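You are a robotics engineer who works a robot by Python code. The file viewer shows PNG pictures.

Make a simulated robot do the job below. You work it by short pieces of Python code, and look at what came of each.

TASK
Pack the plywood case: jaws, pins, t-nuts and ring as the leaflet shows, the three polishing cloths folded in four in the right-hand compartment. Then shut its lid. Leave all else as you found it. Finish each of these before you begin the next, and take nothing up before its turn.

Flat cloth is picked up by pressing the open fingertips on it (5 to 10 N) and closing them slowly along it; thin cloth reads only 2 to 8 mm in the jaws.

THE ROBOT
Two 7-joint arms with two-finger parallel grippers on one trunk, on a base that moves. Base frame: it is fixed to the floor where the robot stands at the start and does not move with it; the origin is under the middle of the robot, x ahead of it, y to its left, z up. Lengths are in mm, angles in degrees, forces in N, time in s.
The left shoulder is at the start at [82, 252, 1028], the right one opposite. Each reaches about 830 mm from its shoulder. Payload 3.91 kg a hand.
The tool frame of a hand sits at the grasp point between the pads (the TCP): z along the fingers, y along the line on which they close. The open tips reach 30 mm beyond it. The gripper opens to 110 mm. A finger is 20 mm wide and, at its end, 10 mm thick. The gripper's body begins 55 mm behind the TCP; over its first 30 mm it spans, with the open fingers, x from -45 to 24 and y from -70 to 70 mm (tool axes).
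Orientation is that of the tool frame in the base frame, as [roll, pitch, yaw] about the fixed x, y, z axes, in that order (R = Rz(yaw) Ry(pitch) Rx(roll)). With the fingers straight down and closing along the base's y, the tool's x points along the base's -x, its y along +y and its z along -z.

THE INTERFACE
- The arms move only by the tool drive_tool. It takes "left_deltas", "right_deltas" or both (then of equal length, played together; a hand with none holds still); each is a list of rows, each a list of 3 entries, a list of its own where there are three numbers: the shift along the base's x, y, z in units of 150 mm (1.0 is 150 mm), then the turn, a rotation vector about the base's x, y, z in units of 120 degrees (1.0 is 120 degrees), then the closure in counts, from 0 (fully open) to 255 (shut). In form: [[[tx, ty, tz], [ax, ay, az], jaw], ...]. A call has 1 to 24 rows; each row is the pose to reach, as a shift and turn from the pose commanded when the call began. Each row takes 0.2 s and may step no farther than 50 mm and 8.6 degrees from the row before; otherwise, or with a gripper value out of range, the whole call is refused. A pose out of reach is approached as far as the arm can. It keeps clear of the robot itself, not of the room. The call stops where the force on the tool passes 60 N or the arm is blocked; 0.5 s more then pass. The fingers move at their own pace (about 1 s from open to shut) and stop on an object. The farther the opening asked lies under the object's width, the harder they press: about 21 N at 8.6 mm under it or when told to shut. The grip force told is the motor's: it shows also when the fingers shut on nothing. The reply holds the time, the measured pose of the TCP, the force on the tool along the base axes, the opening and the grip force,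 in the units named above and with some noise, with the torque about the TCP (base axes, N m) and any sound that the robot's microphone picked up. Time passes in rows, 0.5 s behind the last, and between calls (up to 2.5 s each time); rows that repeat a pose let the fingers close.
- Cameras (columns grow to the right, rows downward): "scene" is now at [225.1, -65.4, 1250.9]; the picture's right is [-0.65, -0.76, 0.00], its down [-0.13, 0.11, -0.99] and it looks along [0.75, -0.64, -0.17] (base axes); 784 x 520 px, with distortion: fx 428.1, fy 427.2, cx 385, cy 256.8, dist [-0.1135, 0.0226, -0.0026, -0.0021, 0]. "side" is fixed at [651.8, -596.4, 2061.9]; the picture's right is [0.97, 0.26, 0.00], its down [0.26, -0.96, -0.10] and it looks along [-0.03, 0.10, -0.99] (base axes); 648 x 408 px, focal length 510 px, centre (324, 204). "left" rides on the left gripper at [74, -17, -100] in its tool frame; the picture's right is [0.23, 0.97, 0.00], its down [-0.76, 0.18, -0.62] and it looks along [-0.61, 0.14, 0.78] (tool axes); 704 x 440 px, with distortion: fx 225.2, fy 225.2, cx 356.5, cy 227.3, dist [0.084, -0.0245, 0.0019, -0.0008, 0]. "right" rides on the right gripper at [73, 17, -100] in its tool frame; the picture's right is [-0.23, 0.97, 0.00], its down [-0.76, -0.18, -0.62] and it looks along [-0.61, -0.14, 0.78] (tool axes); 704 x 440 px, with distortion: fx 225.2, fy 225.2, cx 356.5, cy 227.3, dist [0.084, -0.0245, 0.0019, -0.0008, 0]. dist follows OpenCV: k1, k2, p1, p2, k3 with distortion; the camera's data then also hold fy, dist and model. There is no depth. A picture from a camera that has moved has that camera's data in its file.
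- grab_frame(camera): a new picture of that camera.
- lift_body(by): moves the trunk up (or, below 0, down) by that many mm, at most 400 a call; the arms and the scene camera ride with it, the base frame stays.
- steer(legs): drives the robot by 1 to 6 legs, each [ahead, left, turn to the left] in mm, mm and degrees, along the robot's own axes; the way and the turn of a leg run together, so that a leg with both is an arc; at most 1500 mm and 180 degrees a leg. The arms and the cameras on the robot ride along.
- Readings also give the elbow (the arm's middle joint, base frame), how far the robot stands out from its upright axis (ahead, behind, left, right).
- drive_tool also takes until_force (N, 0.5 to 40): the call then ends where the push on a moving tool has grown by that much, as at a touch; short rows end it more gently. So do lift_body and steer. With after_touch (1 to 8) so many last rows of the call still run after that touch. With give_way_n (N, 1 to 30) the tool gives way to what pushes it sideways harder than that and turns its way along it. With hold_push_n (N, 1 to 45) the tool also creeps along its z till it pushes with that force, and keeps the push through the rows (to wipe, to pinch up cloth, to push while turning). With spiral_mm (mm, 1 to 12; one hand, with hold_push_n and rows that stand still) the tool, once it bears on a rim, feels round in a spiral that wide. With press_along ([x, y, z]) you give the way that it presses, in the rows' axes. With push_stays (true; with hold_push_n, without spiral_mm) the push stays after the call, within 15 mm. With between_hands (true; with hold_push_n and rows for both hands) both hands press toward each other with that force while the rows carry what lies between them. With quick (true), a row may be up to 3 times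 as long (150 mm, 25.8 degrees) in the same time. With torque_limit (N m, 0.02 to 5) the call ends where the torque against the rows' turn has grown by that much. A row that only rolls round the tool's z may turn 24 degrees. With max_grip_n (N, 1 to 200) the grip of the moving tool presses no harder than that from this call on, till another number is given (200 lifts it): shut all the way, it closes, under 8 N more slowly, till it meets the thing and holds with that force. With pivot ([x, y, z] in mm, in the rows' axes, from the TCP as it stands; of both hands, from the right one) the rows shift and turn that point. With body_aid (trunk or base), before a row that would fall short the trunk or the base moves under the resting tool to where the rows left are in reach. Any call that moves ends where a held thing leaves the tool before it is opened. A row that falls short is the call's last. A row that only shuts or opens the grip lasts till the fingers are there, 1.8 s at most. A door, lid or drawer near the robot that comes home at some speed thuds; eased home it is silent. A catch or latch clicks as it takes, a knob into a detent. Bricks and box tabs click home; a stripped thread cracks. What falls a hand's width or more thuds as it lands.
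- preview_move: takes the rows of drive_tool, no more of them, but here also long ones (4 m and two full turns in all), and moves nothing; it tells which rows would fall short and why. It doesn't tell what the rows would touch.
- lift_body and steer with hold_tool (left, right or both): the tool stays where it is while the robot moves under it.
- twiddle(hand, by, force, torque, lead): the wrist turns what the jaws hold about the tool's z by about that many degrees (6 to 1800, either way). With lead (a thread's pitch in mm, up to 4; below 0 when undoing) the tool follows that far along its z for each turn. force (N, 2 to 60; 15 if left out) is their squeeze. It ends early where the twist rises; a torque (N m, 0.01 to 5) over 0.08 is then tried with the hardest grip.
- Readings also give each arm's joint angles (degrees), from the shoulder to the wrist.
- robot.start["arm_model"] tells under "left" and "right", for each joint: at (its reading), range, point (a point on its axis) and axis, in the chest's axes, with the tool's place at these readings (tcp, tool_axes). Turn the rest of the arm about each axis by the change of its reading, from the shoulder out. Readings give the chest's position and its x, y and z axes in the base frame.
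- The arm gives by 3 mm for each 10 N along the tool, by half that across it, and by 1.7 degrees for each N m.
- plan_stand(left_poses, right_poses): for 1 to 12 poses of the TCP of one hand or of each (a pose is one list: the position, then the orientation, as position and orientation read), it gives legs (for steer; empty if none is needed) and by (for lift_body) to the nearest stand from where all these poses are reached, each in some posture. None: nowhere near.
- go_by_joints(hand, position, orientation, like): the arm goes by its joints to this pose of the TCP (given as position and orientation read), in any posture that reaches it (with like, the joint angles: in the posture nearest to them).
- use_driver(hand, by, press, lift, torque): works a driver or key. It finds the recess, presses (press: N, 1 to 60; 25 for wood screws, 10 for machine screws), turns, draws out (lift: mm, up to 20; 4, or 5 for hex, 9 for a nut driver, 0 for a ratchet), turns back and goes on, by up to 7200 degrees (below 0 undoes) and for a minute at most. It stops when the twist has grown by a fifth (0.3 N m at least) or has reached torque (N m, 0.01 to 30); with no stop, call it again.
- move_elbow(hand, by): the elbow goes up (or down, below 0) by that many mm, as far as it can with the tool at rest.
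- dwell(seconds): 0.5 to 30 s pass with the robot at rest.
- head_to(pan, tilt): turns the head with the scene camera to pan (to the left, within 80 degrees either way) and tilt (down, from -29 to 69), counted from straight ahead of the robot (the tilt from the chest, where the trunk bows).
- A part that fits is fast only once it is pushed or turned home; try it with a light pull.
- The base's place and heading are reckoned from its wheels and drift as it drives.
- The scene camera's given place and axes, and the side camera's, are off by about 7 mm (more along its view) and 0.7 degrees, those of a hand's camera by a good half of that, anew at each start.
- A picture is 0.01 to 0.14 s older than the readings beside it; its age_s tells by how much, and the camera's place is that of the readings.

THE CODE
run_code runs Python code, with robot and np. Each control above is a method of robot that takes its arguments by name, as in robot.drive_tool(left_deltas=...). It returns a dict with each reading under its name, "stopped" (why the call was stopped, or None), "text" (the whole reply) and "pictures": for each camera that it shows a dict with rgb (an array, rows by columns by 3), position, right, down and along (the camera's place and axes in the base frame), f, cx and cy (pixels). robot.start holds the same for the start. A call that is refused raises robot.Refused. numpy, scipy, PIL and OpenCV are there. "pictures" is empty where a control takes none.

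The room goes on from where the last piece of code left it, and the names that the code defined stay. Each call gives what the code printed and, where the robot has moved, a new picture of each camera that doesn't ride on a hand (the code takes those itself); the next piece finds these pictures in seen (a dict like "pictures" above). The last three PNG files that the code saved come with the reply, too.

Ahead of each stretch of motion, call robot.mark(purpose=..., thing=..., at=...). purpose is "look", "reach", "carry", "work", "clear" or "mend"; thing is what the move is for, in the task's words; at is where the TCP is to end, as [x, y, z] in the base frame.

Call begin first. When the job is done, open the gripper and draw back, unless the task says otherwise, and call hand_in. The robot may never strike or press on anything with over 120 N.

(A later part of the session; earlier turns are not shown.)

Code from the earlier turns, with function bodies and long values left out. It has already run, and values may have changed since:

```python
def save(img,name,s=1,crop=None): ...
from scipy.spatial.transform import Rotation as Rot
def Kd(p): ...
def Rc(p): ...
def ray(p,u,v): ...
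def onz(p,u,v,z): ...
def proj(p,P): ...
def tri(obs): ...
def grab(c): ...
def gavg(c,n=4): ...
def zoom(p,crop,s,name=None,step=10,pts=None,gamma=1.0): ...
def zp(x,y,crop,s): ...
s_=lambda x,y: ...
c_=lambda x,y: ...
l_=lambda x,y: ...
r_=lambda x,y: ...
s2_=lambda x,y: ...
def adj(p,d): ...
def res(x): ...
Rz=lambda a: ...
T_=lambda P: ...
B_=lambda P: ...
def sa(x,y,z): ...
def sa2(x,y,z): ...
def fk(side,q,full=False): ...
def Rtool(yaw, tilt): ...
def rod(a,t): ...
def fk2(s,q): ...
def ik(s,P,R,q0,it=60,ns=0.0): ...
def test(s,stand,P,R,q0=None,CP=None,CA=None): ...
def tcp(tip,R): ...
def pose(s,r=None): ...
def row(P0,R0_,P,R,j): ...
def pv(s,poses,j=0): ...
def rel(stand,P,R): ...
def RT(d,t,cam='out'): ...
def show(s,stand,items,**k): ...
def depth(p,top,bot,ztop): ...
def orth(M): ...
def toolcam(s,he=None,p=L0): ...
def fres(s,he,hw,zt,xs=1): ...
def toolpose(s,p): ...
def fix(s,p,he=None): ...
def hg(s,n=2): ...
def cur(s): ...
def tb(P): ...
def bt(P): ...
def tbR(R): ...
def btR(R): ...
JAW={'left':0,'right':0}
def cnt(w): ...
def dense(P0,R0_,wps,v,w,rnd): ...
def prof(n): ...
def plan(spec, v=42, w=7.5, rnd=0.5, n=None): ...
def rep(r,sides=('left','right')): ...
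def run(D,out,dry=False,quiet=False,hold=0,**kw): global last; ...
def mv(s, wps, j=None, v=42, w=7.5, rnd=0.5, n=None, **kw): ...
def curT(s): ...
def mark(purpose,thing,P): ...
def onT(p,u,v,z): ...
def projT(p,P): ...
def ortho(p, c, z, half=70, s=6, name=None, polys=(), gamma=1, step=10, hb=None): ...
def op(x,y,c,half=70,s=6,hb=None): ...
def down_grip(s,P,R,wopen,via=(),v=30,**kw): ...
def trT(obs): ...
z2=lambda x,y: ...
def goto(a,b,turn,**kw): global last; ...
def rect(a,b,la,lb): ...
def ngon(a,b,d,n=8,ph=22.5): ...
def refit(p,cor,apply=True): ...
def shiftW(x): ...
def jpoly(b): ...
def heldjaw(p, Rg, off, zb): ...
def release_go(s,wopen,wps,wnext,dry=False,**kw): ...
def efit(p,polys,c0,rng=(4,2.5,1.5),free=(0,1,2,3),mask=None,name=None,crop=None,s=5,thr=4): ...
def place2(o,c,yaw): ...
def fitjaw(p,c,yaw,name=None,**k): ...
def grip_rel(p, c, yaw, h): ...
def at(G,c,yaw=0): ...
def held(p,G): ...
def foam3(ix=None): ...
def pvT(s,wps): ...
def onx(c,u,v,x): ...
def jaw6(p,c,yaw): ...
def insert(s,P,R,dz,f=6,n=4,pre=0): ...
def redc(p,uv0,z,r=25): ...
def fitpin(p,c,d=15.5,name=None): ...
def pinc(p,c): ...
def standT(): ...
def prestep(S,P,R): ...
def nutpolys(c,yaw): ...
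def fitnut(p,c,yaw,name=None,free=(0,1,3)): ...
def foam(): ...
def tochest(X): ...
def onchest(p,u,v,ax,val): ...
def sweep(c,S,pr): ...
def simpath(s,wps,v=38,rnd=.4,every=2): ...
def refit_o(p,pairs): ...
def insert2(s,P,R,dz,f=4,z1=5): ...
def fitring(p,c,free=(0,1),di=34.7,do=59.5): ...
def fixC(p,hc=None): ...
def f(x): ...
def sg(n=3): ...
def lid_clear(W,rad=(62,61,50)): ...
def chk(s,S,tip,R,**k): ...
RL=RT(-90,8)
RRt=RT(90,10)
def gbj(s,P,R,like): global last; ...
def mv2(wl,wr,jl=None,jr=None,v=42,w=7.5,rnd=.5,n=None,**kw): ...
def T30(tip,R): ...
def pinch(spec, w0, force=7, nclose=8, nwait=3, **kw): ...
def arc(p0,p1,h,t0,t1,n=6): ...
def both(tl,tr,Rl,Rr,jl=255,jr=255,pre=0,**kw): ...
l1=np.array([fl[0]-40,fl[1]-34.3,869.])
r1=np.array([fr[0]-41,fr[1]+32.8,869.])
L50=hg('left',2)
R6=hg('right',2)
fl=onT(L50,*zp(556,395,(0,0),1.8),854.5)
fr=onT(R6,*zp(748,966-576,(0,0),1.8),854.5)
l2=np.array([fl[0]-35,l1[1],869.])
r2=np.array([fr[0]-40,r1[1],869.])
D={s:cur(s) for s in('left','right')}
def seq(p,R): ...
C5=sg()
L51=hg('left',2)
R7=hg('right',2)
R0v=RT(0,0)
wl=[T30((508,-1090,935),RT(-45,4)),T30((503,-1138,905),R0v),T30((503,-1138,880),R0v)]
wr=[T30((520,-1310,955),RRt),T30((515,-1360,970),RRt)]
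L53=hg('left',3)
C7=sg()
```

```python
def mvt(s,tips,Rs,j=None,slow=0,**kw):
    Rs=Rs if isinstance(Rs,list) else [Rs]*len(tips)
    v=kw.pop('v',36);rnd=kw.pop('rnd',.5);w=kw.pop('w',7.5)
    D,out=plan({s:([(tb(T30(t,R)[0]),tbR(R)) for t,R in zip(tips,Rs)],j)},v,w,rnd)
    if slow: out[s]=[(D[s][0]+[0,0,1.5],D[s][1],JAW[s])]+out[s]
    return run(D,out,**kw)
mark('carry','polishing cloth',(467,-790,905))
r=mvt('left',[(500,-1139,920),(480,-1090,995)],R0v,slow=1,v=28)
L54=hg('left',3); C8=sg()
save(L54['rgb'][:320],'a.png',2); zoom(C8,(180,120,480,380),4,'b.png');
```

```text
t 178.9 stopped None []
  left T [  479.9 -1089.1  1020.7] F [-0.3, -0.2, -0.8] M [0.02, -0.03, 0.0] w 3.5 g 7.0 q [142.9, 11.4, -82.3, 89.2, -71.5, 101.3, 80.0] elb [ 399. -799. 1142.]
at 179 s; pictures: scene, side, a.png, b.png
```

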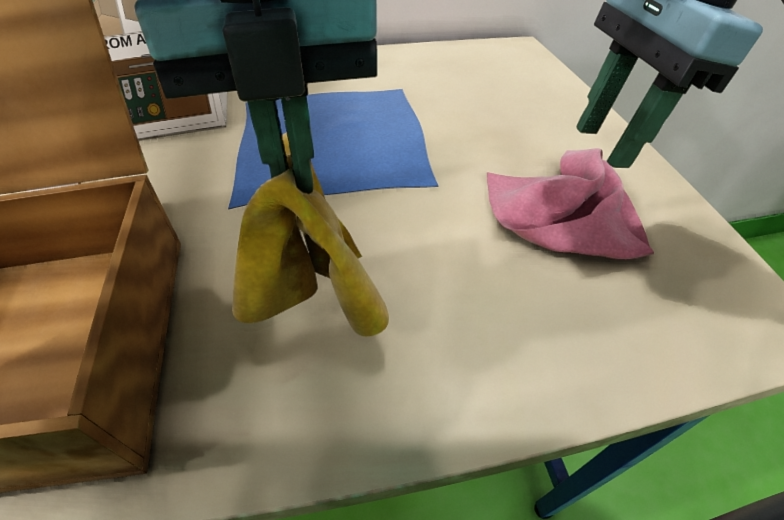

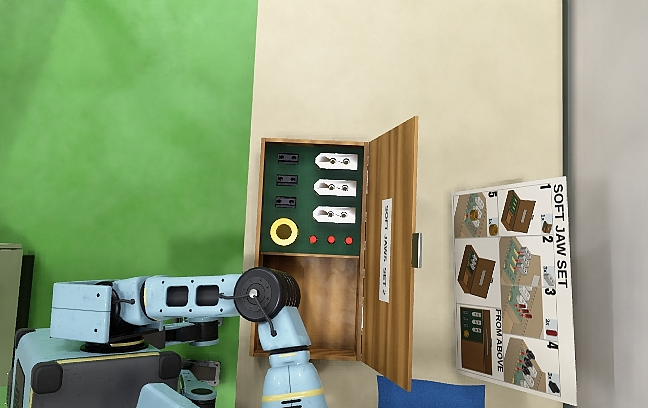

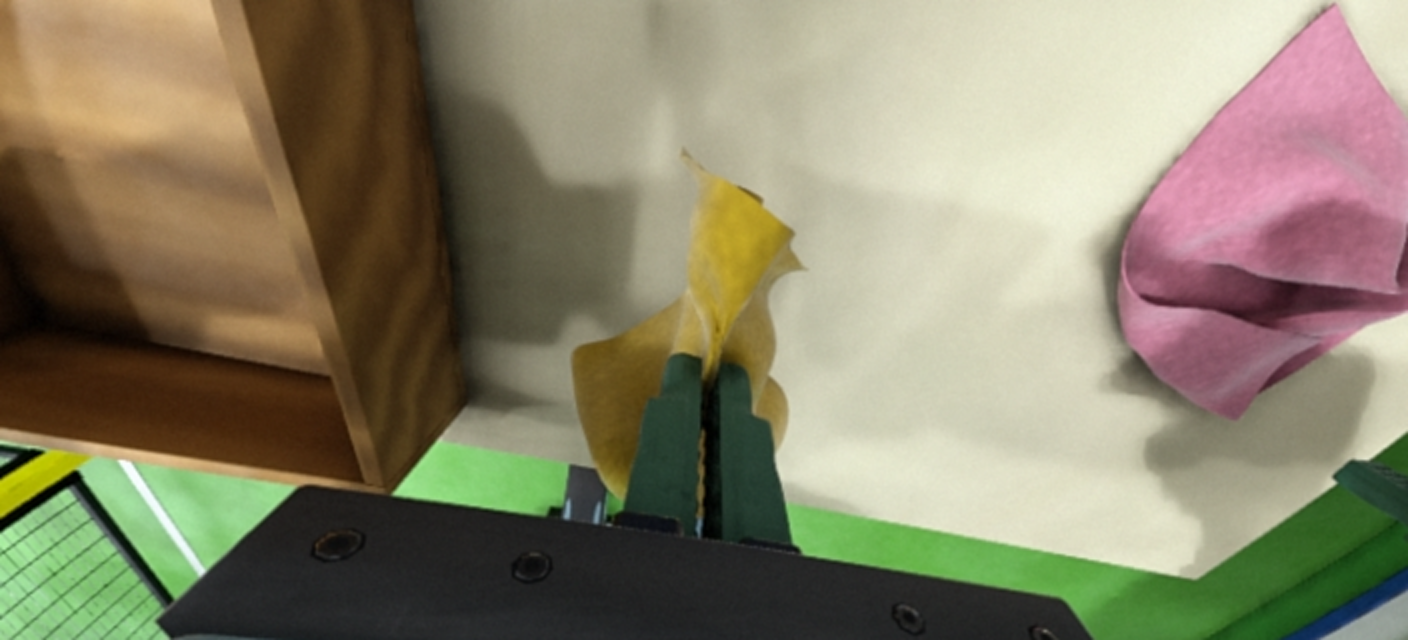

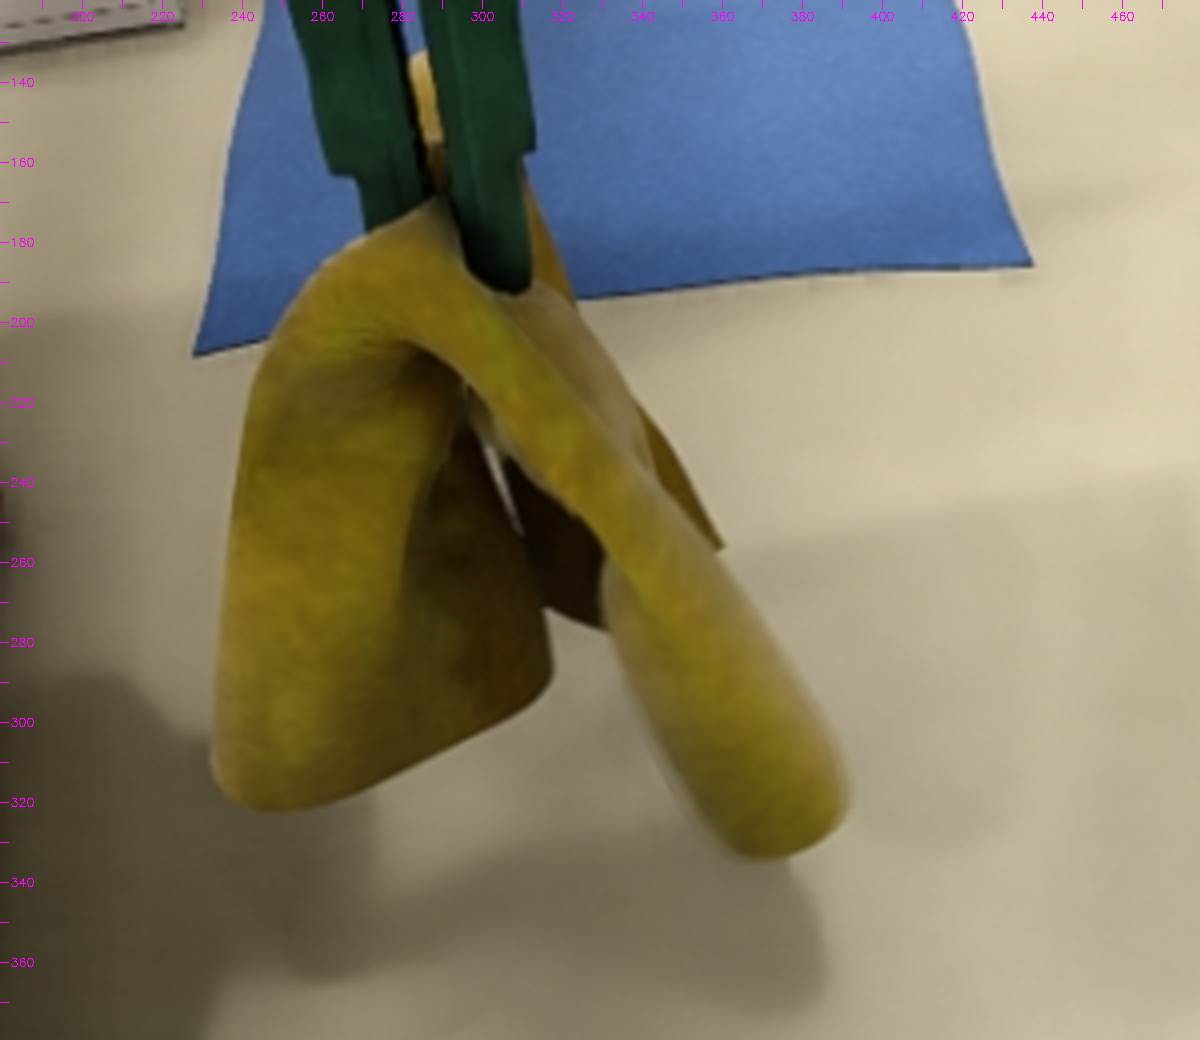

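```python
def Rlean(R,deg,axis='x'): return Rot.from_euler(axis,deg,degrees=True).as_matrix()@R
tips=[(470,-1000,985),(467,-935,975),(467,-890,955),(467,-855,925),(467,-825,897),(467,-803,884)]
Rs=[R0v,Rlean(R0v,-3),Rlean(R0v,-7),Rlean(R0v,-10),Rlean(R0v,-12),Rlean(R0v,-12)]
print(Rs[-1][:,2])
simpath('left',[T30(t,R) for t,R in zip(tips,Rs)],v=22,every=4)
if 'every row' in mvt('left',tips,Rs,v=22,dry=True)['text']:
    r=mvt('left',tips,Rs,v=22)
    L55=hg('left',3); save(L55['rgb'][:320],'a.png',2)
    ortho(L55,(467,-835),872,125,4,'b.png',step=20,hb=130)
```

```text
[ 0.         -0.20791169 -0.9781476 ]
0 [  480. -1086.  1021.] 0 [146.  12. -86.  90. -68.  98.  79.] elb [ 393. -795. 1157.] cam [  553. -1069.  1121.] [184, 143, 151]
4 [  471. -1012.  1016.] 0 [146.  25. -87. 101. -68.  98.  77.] elb [ 375. -724. 1152.] cam [ 545. -994. 1116.] [201, 140, 116]
8 [ 467. -930. 1003.] 0 [143.  40. -85. 109. -69.  98.  71.] elb [ 340. -646. 1124.] cam [ 541. -907. 1102.] [226, 146, 105]
12 [ 467. -859.  962.] 0 [135.  55. -82. 114. -73.  94.  61.] elb [ 293. -584. 1077.] cam [ 541. -826. 1058.] [259, 145, 94]
16 [ 467. -800.  915.] 0 [126.  65. -80. 115. -76.  91.  50.] elb [ 249. -550. 1043.] cam [ 541. -763. 1010.] [293, 142, 82]
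17 [ 467. -797.  913.] 0 [126.  65. -80. 115. -77.  91.  50.] elb [ 246. -549. 1042.] cam [ 541. -759. 1008.] [295, 142, 81]
18 rows: every row is in reach
t 183.9 stopped None []
  left T [ 467.3 -795.8  912.7] F [-0.1, 0.0, -0.8] M [-0.02, -0.02, 0.0] w 3.5 g 7.6 q [124.4, 65.3, -78.8, 114.5, -76.7, 91.3, 49.4] elb [ 246. -550. 1041.]
at 184 s; pictures: scene, side, a.png, b.png
```

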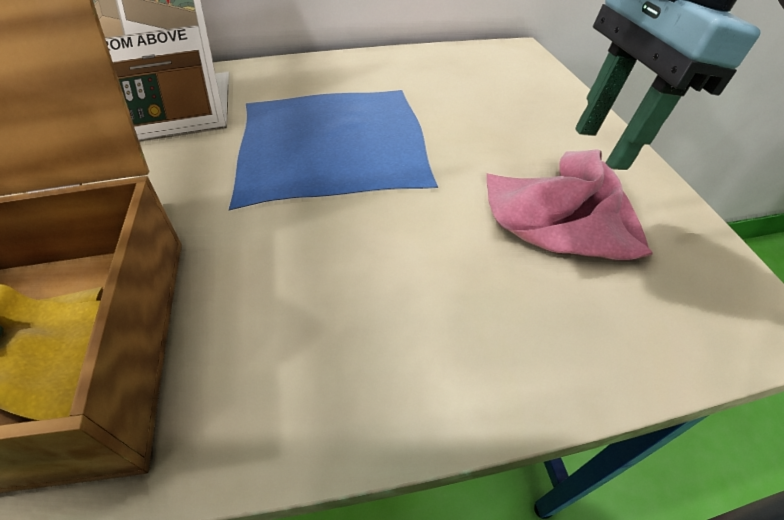

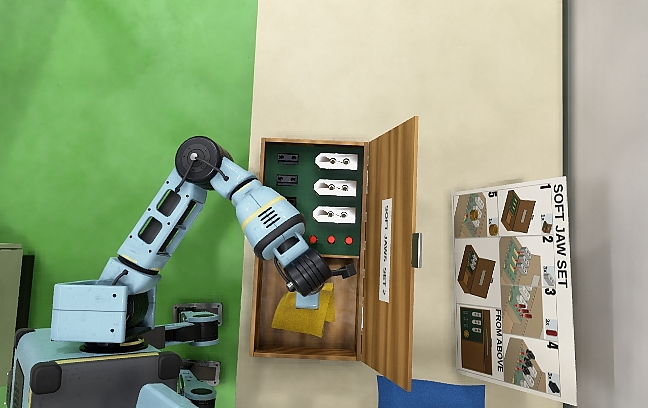

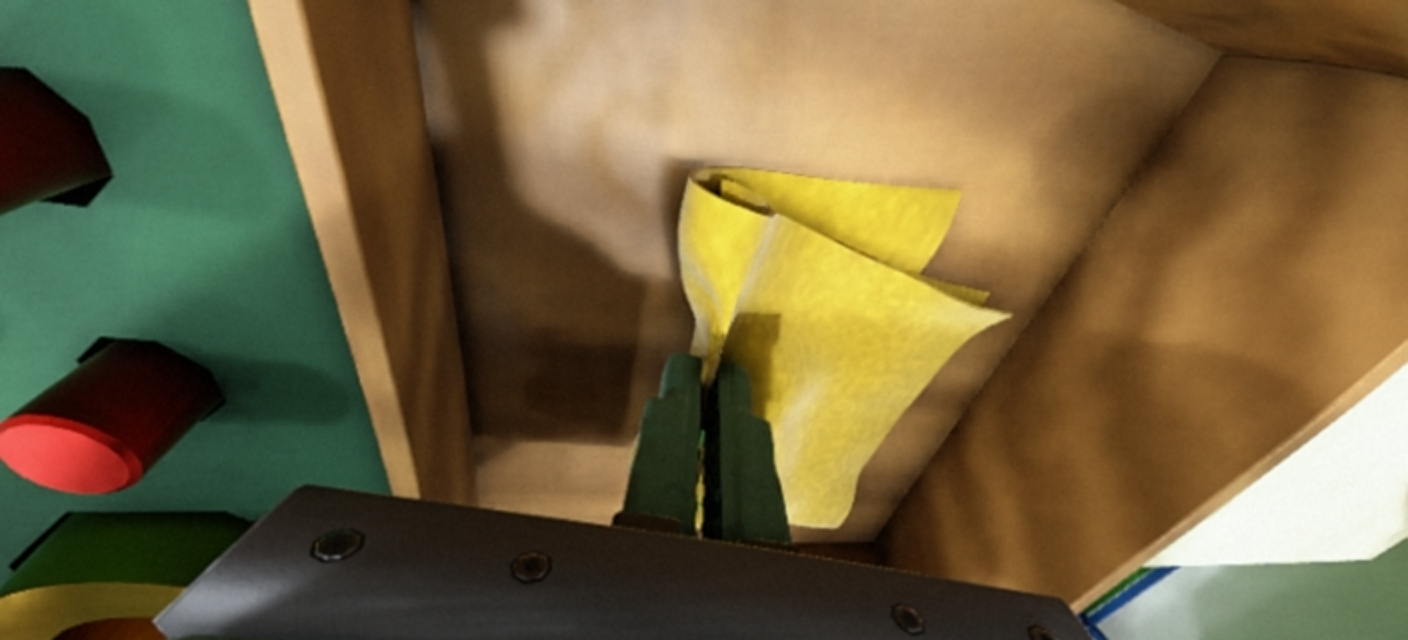

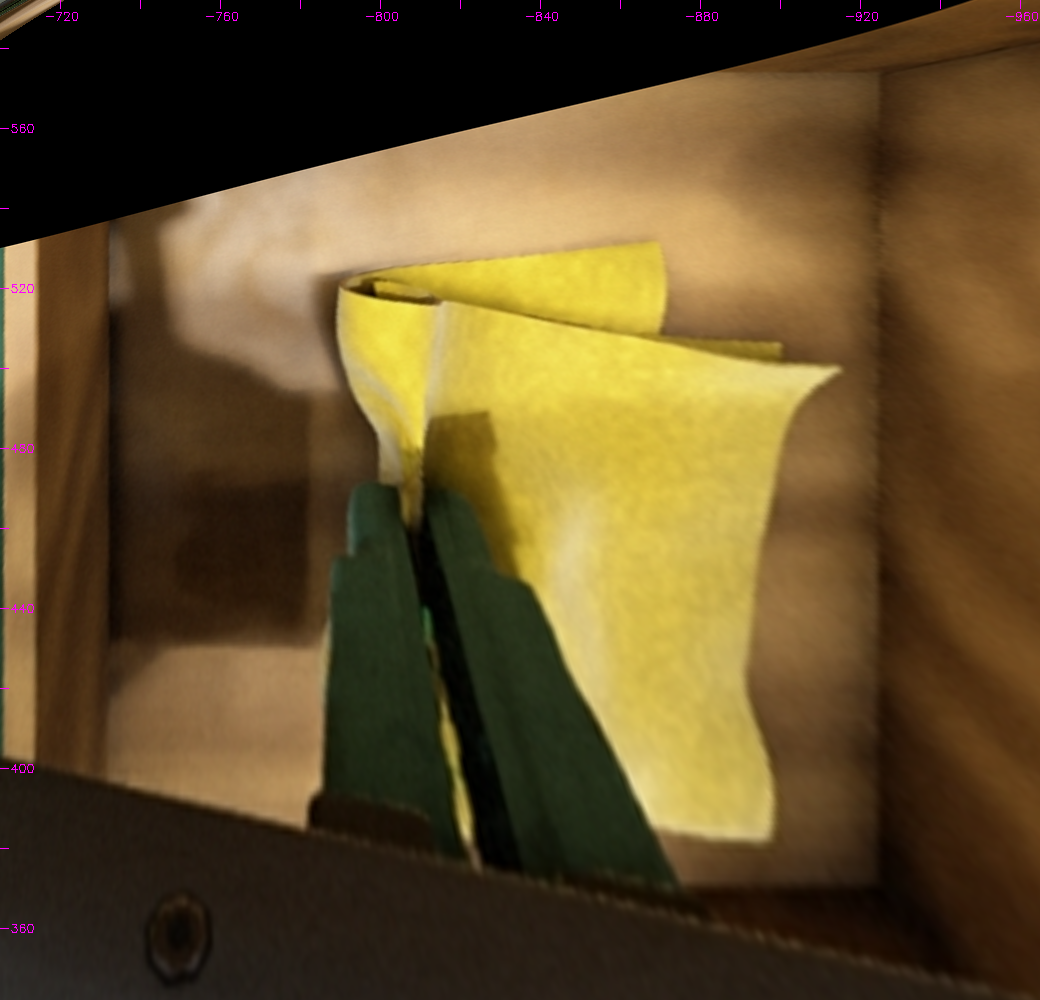

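```python
def tipT(s):
    P,R=curT(s); return P+30*R[:,2],R
def let_go(s,tips,Rs,w0,w1=None,**kw):
    Rs=Rs if isinstance(Rs,list) else [Rs]*len(tips)
    return release_go(s,w0,[T30(t,R) for t,R in zip(tips,Rs)],w1 or w0,**kw)
t,R=tipT('left')
mark('clear','polishing cloth',(467,-800,1005))
r=let_go('left',[t+[0,8,8],t+[0,14,40],t+[-5,0,95]],[R,R,Rlean(R0v,-6)],30,44,v=25)
L56=hg('left',3); save(L56['rgb'][:320],'a.png',2)
ortho(L56,(467,-835),872,125,4,'b.png',step=20,hb=130);
```

```text
t 186.3 stopped None []
  left T [ 461.7 -798.7 1008.5] F [-0.2, -0.1, -0.9] M [0.01, -0.03, 0.01] w 43.6 g 0.0 q [136.1, 59.5, -75.6, 110.7, -71.3, 105.6, 54.6] elb [ 269. -567. 1082.]
at 186 s; pictures: scene, side, a.png, b.png
```

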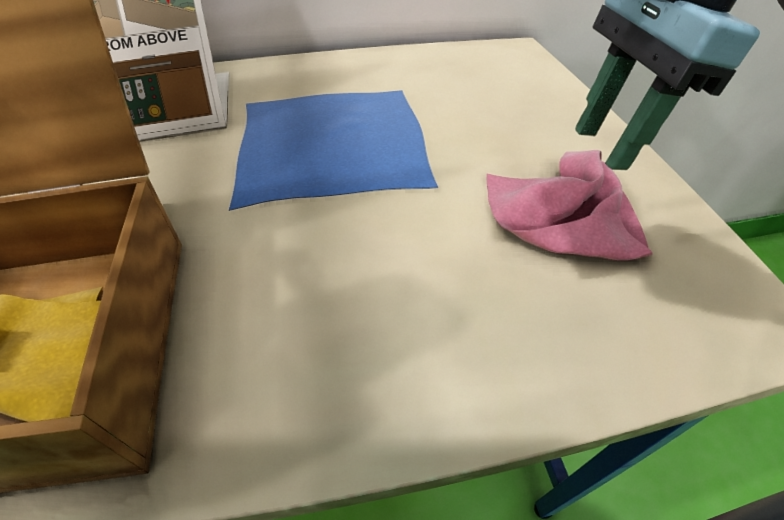

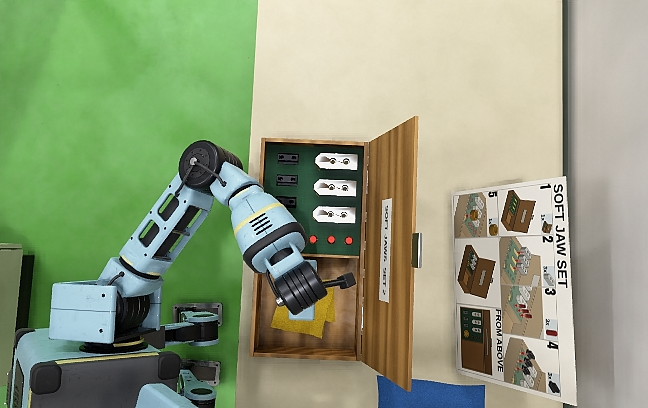

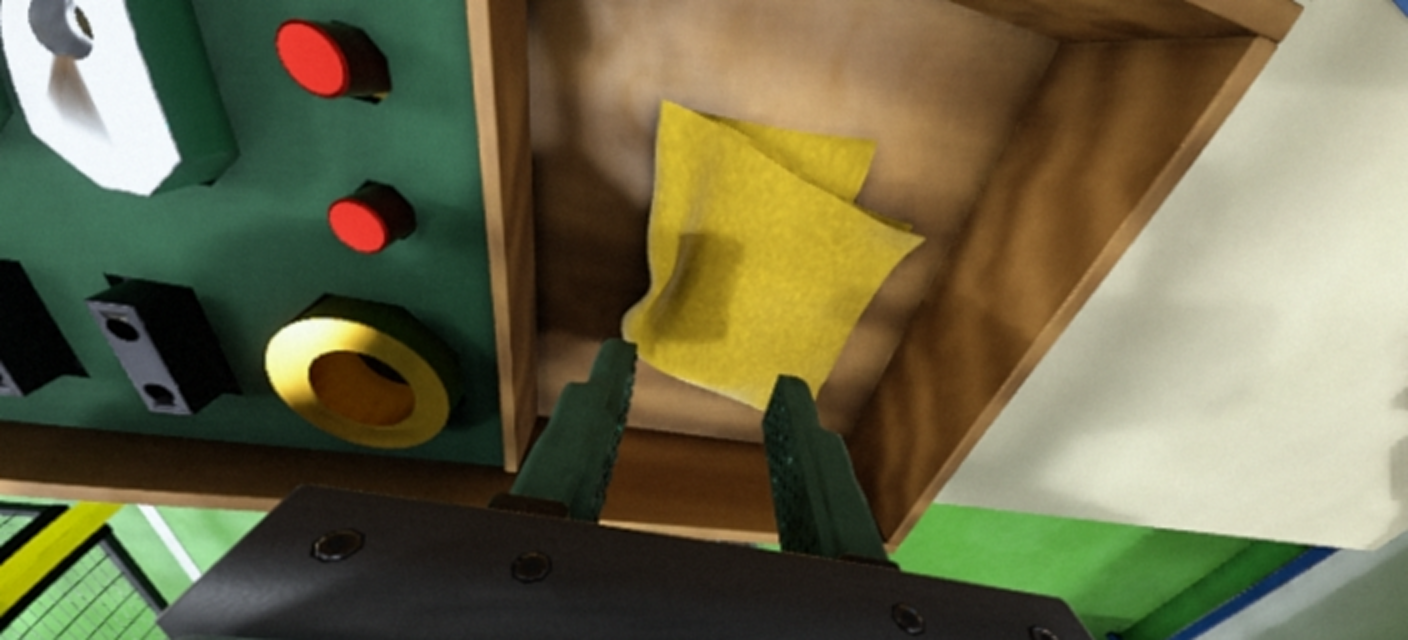

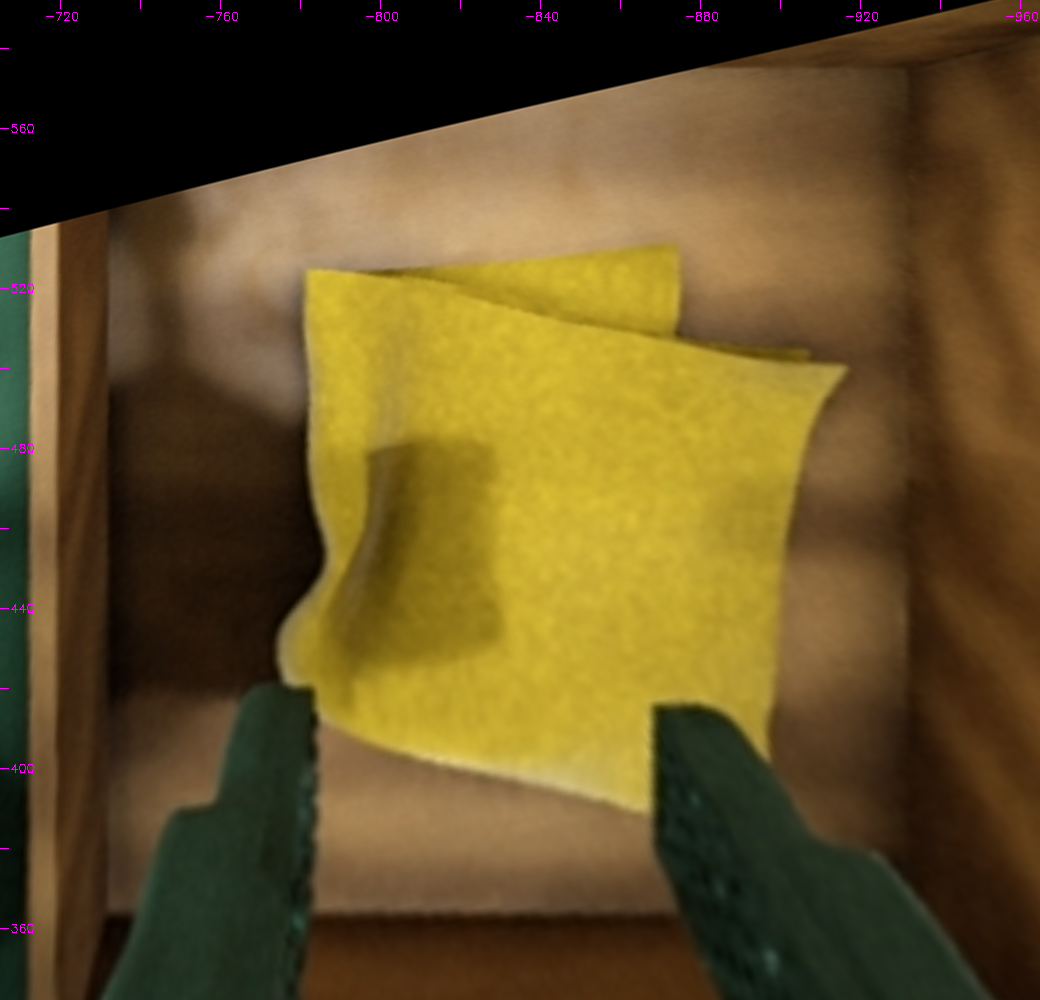

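```python
RD=RT(0,5)
wl=[T30((430,-880,985),RT(-55,5)),T30((400,-920,985),RL)]
wr=[T30((600,-1220,935),RT(45,7)),T30((655,-1128,895),RD),T30((657,-1125,864),RD)]
chk('right',standT(),(657,-1125,855),RD); chk('right',standT(),(372,-1140,855),RD)
if 'every row' in mv2(wl,wr+[T30((372,-1140,856),RD)],cnt(44),cnt(100),dry=True)['text']:
    mark('reach','polishing cloth',wr[-1][0])
    r=mv2(wl,wr,cnt(44),cnt(100))
    R8=hg('right',3); ortho(R8,(660,-1125),854.5,70,4,'a.png',step=20,hb=150)
```

```text
right (657, -1125, 855) err 0 [129.   7. -94.  58. -88.  86.  52.] elb [  428. -1350.  1054.] wr [  639. -1125.  1054.] [379, 165, 126]
right (372, -1140, 855) err 0 [134.  23. -93. 128. -88.  86. 107.] elb [  411. -1442.  1079.] wr [  354. -1140.  1054.] [472, 294, 245]
22 rows: every row is in reach
t 189.8 stopped None []
  left T [ 400.2 -914.9 1014.3] F [-0.1, 0.1, -0.9] M [-0.02, -0.02, 0.01] w 43.6 g 0.1 q [132.8, 46.7, -66.4, 122.9, -66.5, 103.2, -9.1] elb [ 326. -614. 1081.]
  right T [  653.9 -1125.3   894.6] F [0.1, -1.0, -0.3] M [0.15, 0.01, 0.01] w 100.5 g 0.1 q [128.2, 7.2, -87.1, 58.9, -92.3, 92.0, 52.7] elb [  430. -1352.  1057.]
at 190 s; pictures: scene, side, a.png
```

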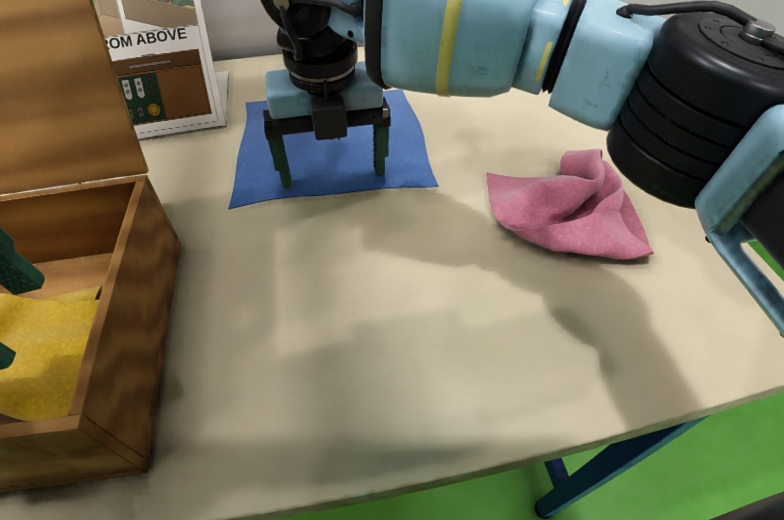

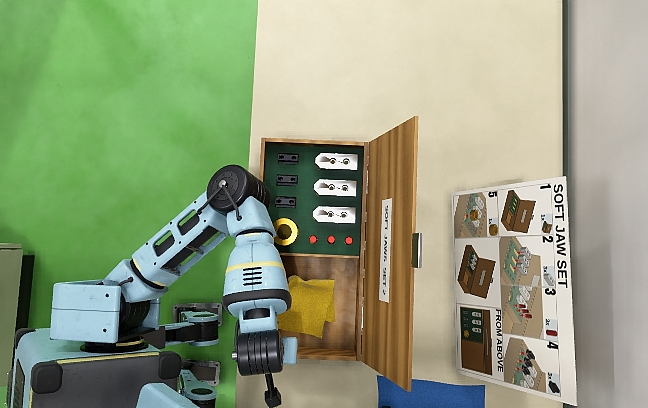

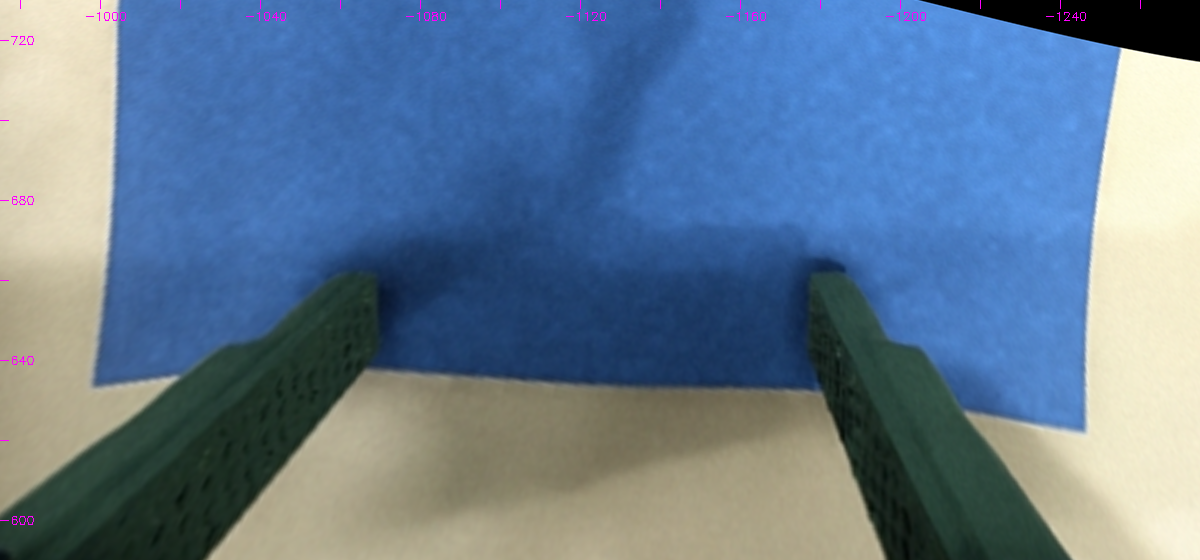

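```python
p=gavg('side'); save(p,'side.png') if False else None
ps=sg(2)
from PIL import Image
Image.fromarray(ps['rgb'].astype(np.uint8)).save('scene.png')
Image.fromarray(p['rgb'].astype(np.uint8)).resize((1296,816)).save('side.png')
print(tipT('left'),tipT('right'),standT())
```

```text
(array([ 400.1643511 , -919.84648191,  985.3398092 ]), array([[ 0.00147974, -0.99999185,  0.00375766],
       [-0.99048873, -0.00198266, -0.13757959],
       [ 0.13758592, -0.00351834, -0.99048359]])) (array([  656.10041743, -1124.5557726 ,   864.39446302]), array([[ 0.99635926,  0.00192393,  0.08523217],
       [ 0.00188036, -0.99999806,  0.00059155],
       [ 0.08523315, -0.00042913, -0.99636094]])) (7.454035893189758, -1097.4054878752859, 1.1697728349507504)
at 190 s; pictures: scene.png, side.png
```

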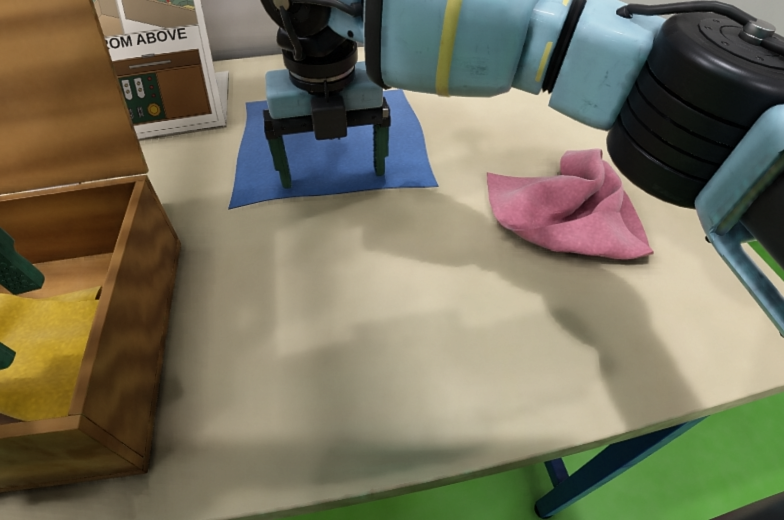

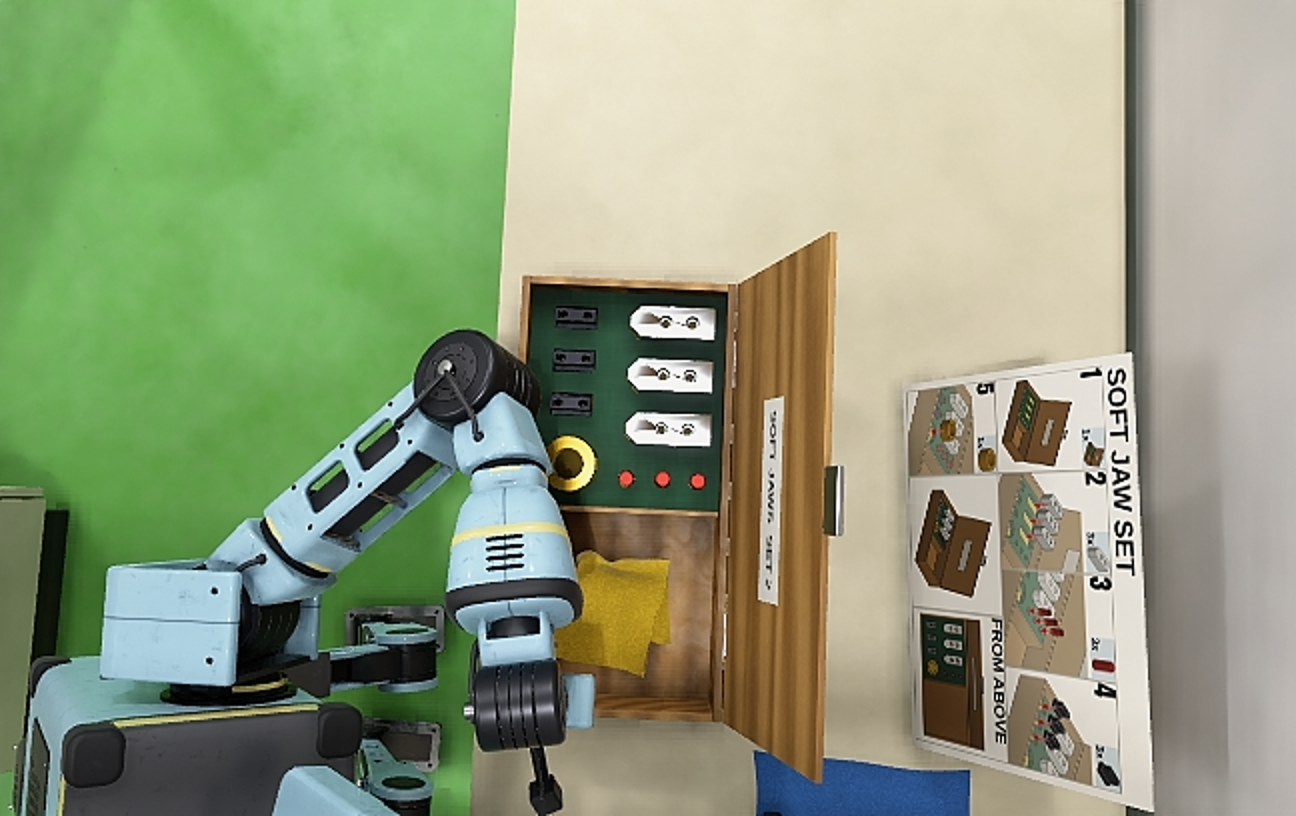

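```python
mark('work','blue polishing cloth',[372,-1138,885])
D={'right':cur('right')}
rows=[]
t0=np.array([657,-1125,857.]); t1=np.array([374,-1138,857.])
RD=RT(0,5)
def pose(t,R): return (tb(T30(t,R)[0]),tbR(R),cnt(100))
rows+=[pose(t0+[0,0,3],RD),pose(t0,RD),pose(t0,RD),pose(t0,RD)]
us=prof(13)
for u in us:
    rows.append(pose(t0+(t1-t0)*u,Rlean(RD,2.5*u,'z')))
print(np.diff(np.r_[0,us]).max()*283)
r=run(D,{'right':rows},hold_push_n=4)
print(r['text'][:600]); print(tipT('right')[0])
ps=sg(2); ortho(ps,(520,-1250),853,250,1.6,'o.png',step=25,hb=330)
```

```text
26.698113207547195
t 193.6 stopped None []
  right T [  373.6 -1138.4   886.8] F [2.1, -0.4, 9.6] M [0.06, -0.03, 0.03] w 100.5 g 0.0 q [126.6, 22.7, -83.5, 128.1, -88.8, 95.8, 104.2] elb [  417. -1441.  1049.]
clock: 193.6
left_position: [609.5, -787.6, 1010.6]
left_orientation: [-179.8, -8.0, -75.7]
left_wrist_force: [0.0, 0.0, -0.8]
left_wrist_torque: [-0.01, 0.0, 0.01]
left_gripper_width: 43.6
left_grasp_force: 0.0
left_joint angles: [132.8, 46.7, -66.5, 122.8, -66.5, 103.2, -9.0]
left_elbow: [463.9, -513.9, 1077.1]
right_position: [638.4, -1011.0, 883.1]
right_orientation: [180.0, -5.4, 16.3]
right_wrist_force: [2.1, -0.4, 9.6]
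right_wrist_torque: [0.06, -0.03, 0.03]
right_gripper_width: 100.5
right_grasp_force: 0.0
right_joint angles: [126.6, 22.7, -83.5, 128.1, -88.8, 95.8, 104.2]
right_elbow:
[  376.24200302 -1137.72532246   856.85363649]
at 194 s; pictures: scene, side, o.png
```

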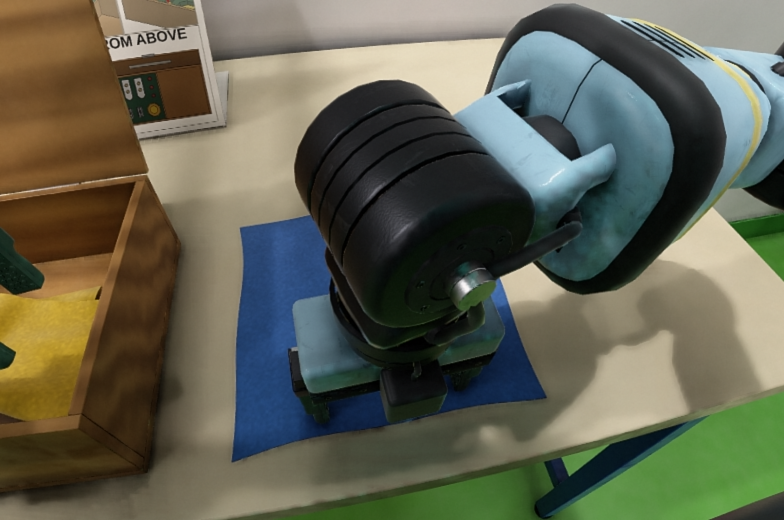

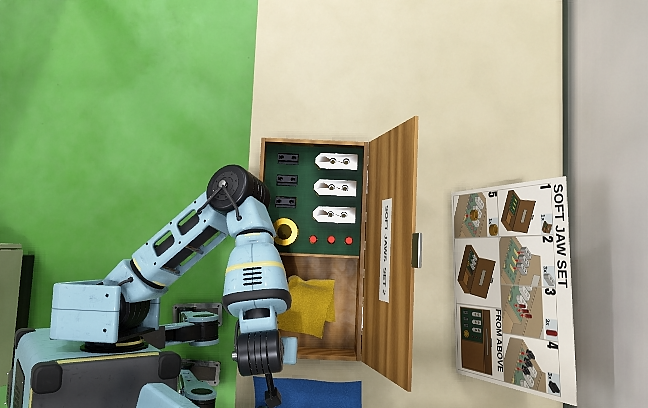

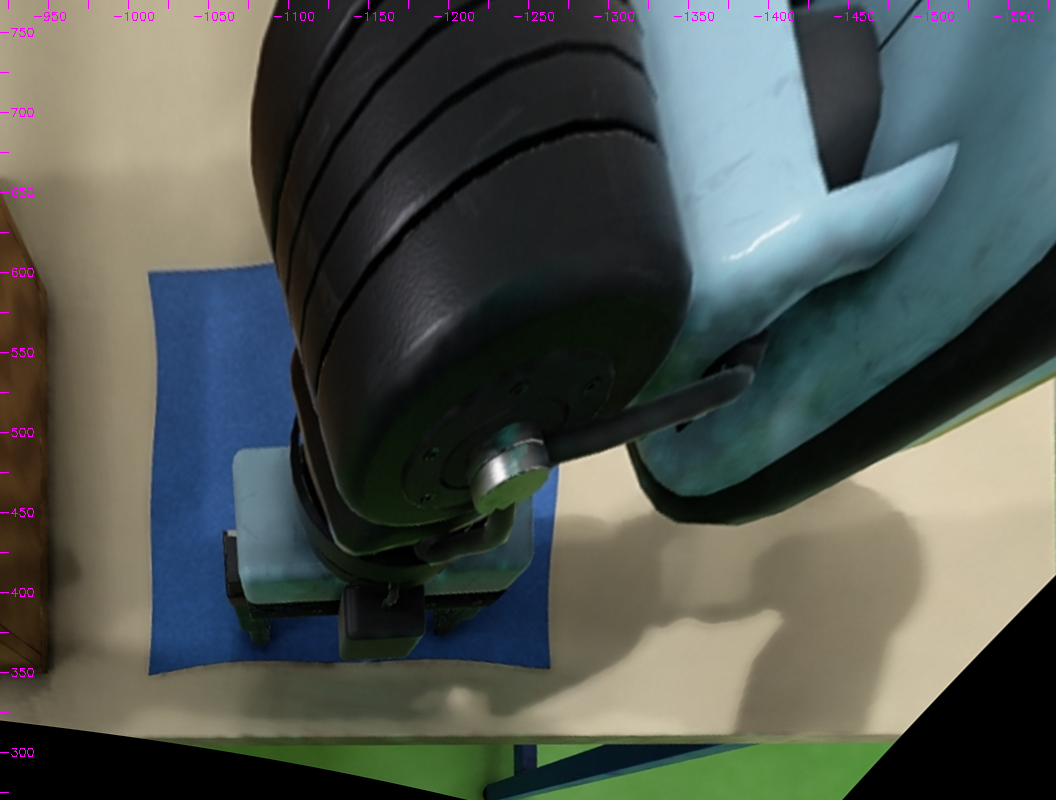

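```python
RL=RT(-90,8); RRt=RT(90,10)
tr=tipT('right')[0]; Rr0=curT('right')[1]
wl=[T30([392,-985,985],RL),T30([375,-1040,930],RL),T30([370,-1047,865],RL)]
from scipy.spatial.transform import Slerp
def Rmix(A,B,u): return Slerp([0,1],Rot.from_matrix([A,B]))(u).as_matrix()
wr=[T30(tr+[0,0,14],Rr0),T30([372,-1200,885],Rmix(Rr0,RRt,.45)),T30([370,-1231,882],Rmix(Rr0,RRt,.92)),T30([370,-1231,865],RRt)]
f=lambda ws:[(tb(p),tbR(R)) for p,R in ws]
D,out=plan({'left':(f(wl),cnt(44)),'right':(f(wr),lambda u:int(round(cnt(100)+(cnt(44)-cnt(100))*np.clip((u-.15)/.5,0,1))))},42,7.5,.5)
for l,r_ in zip(out['left'],out['right']):
    cl=l[0]+l[1]@[74,-17,-100]; cr=r_[0]+r_[1]@[73,17,-100]
    print(bt(l[0]).round(),bt(r_[0]).round(),'camdist',np.linalg.norm(cl-cr).round(), 'camL-rightaxis',np.linalg.norm(cl-(r_[0]+r_[1]@[0,0,-100])).round(), (r_[1].T@(cl-r_[0])).round())
run(D,out,dry=True)
```

```text
[ 400. -919. 1015.] [  373. -1139.   891.] camdist 217.0 camL-rightaxis 216.0 [  73. -159. -227.]
[ 398. -929. 1015.] [  373. -1144.   900.] camdist 205.0 camL-rightaxis 207.0 [  79. -151. -217.]
[ 396. -945. 1015.] [  372. -1155.   904.] camdist 192.0 camL-rightaxis 201.0 [  94. -139. -210.]
[ 394. -962. 1013.] [  372. -1167.   907.] camdist 181.0 camL-rightaxis 197.0 [ 109. -127. -204.]
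[ 392. -977. 1010.] [  371. -1179.   910.] camdist 168.0 camL-rightaxis 191.0 [ 121. -113. -195.]
[ 389. -990. 1002.] [  370. -1190.   912.] camdist 155.0 camL-rightaxis 185.0 [ 132. -100. -184.]
[  385. -1002.   993.] [  370. -1201.   914.] camdist 142.0 camL-rightaxis 178.0 [ 140.  -87. -170.]
[  382. -1014.   981.] [  369. -1208.   914.] camdist 126.0 camL-rightaxis 170.0 [ 143.  -71. -157.]
[  379. -1024.   969.] [  369. -1214.   914.] camdist 111.0 camL-rightaxis 161.0 [ 145.  -55. -144.]
[  376. -1032.   956.] [  369. -1220.   913.] camdist 98.0 camL-rightaxis 155.0 [ 147.  -40. -131.]
[  374. -1037.   941.] [  370. -1226.   913.] camdist 89.0 camL-rightaxis 152.0 [ 149.  -26. -115.]
[  372. -1039.   924.] [  370. -1231.   912.] camdist 84.0 camL-rightaxis 152.0 [152. -11. -98.]
[  371. -1041.   908.] [  370. -1235.   906.] camdist 82.0 camL-rightaxis 153.0 [153.   4. -86.]
[  370. -1042.   898.] [  370. -1236.   898.] camdist 80.0 camL-rightaxis 153.0 [152.  14. -85.]
[  370. -1043.   895.] [  370. -1236.   895.] camdist 80.0 camL-rightaxis 153.0 [151.  17. -85.]
15 rows: every row is in reach
at 194 s; pictures: scene, side
```

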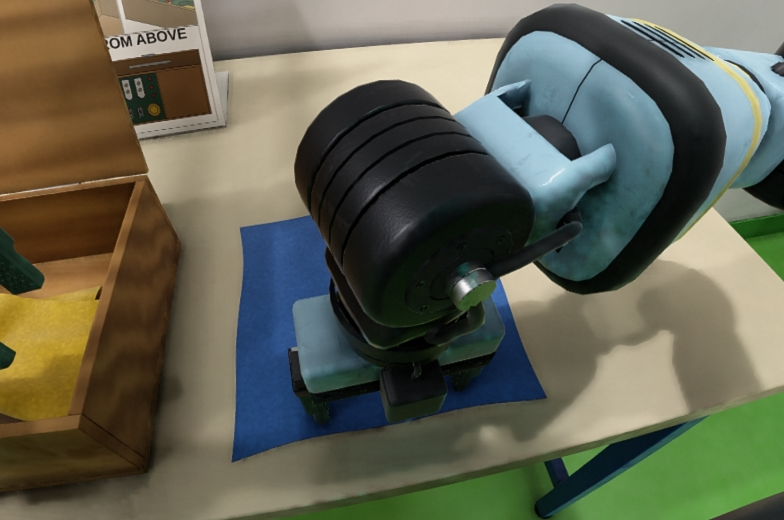

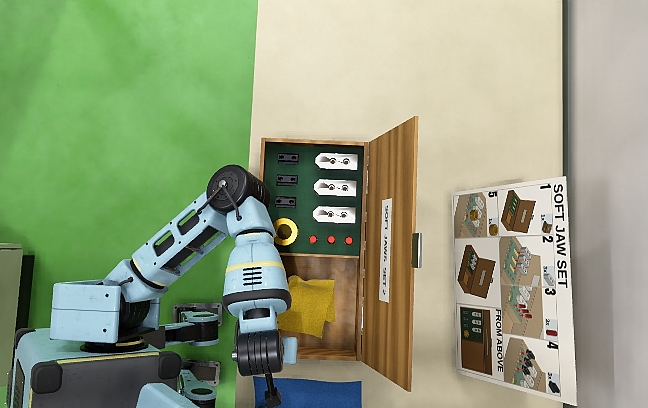

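```python
mark('reach','blue polishing cloth',[370,-1043,895])
r=run(D,out)
ps=sg(2); ortho(ps,(480,-1140),853,170,3,'o.png',step=20,hb=180)
pl=hg('left',2); pr=hg('right',2)
Image.fromarray(np.vstack([pl['rgb'],pr['rgb']]).astype(np.uint8)).save('h.png')
print(tipT('left')[0],tipT('right')[0])
```

```text
t 197.0 stopped None []
  left T [  371.  -1042.    893.2] F [-0.1, 0.0, -0.8] M [-0.02, -0.02, 0.01] w 43.6 g 0.0 q [124.8, 27.2, -81.0, 127.5, -84.8, 89.1, 9.1] elb [ 393. -710. 1041.]
  right T [  369.  -1237.4   891. ] F [0.0, -0.5, 0.7] M [0.07, -0.01, -0.01] w 43.6 g 0.1 q [117.6, 48.2, -72.8, 137.9, -83.9, 91.8, 1.0] elb [  344. -1570.  1014.]
[  370.47425504 -1047.04943983   864.24235934] [  368.91959497 -1231.76034047   861.27223982]
at 197 s; pictures: scene, side, o.png, h.png
```

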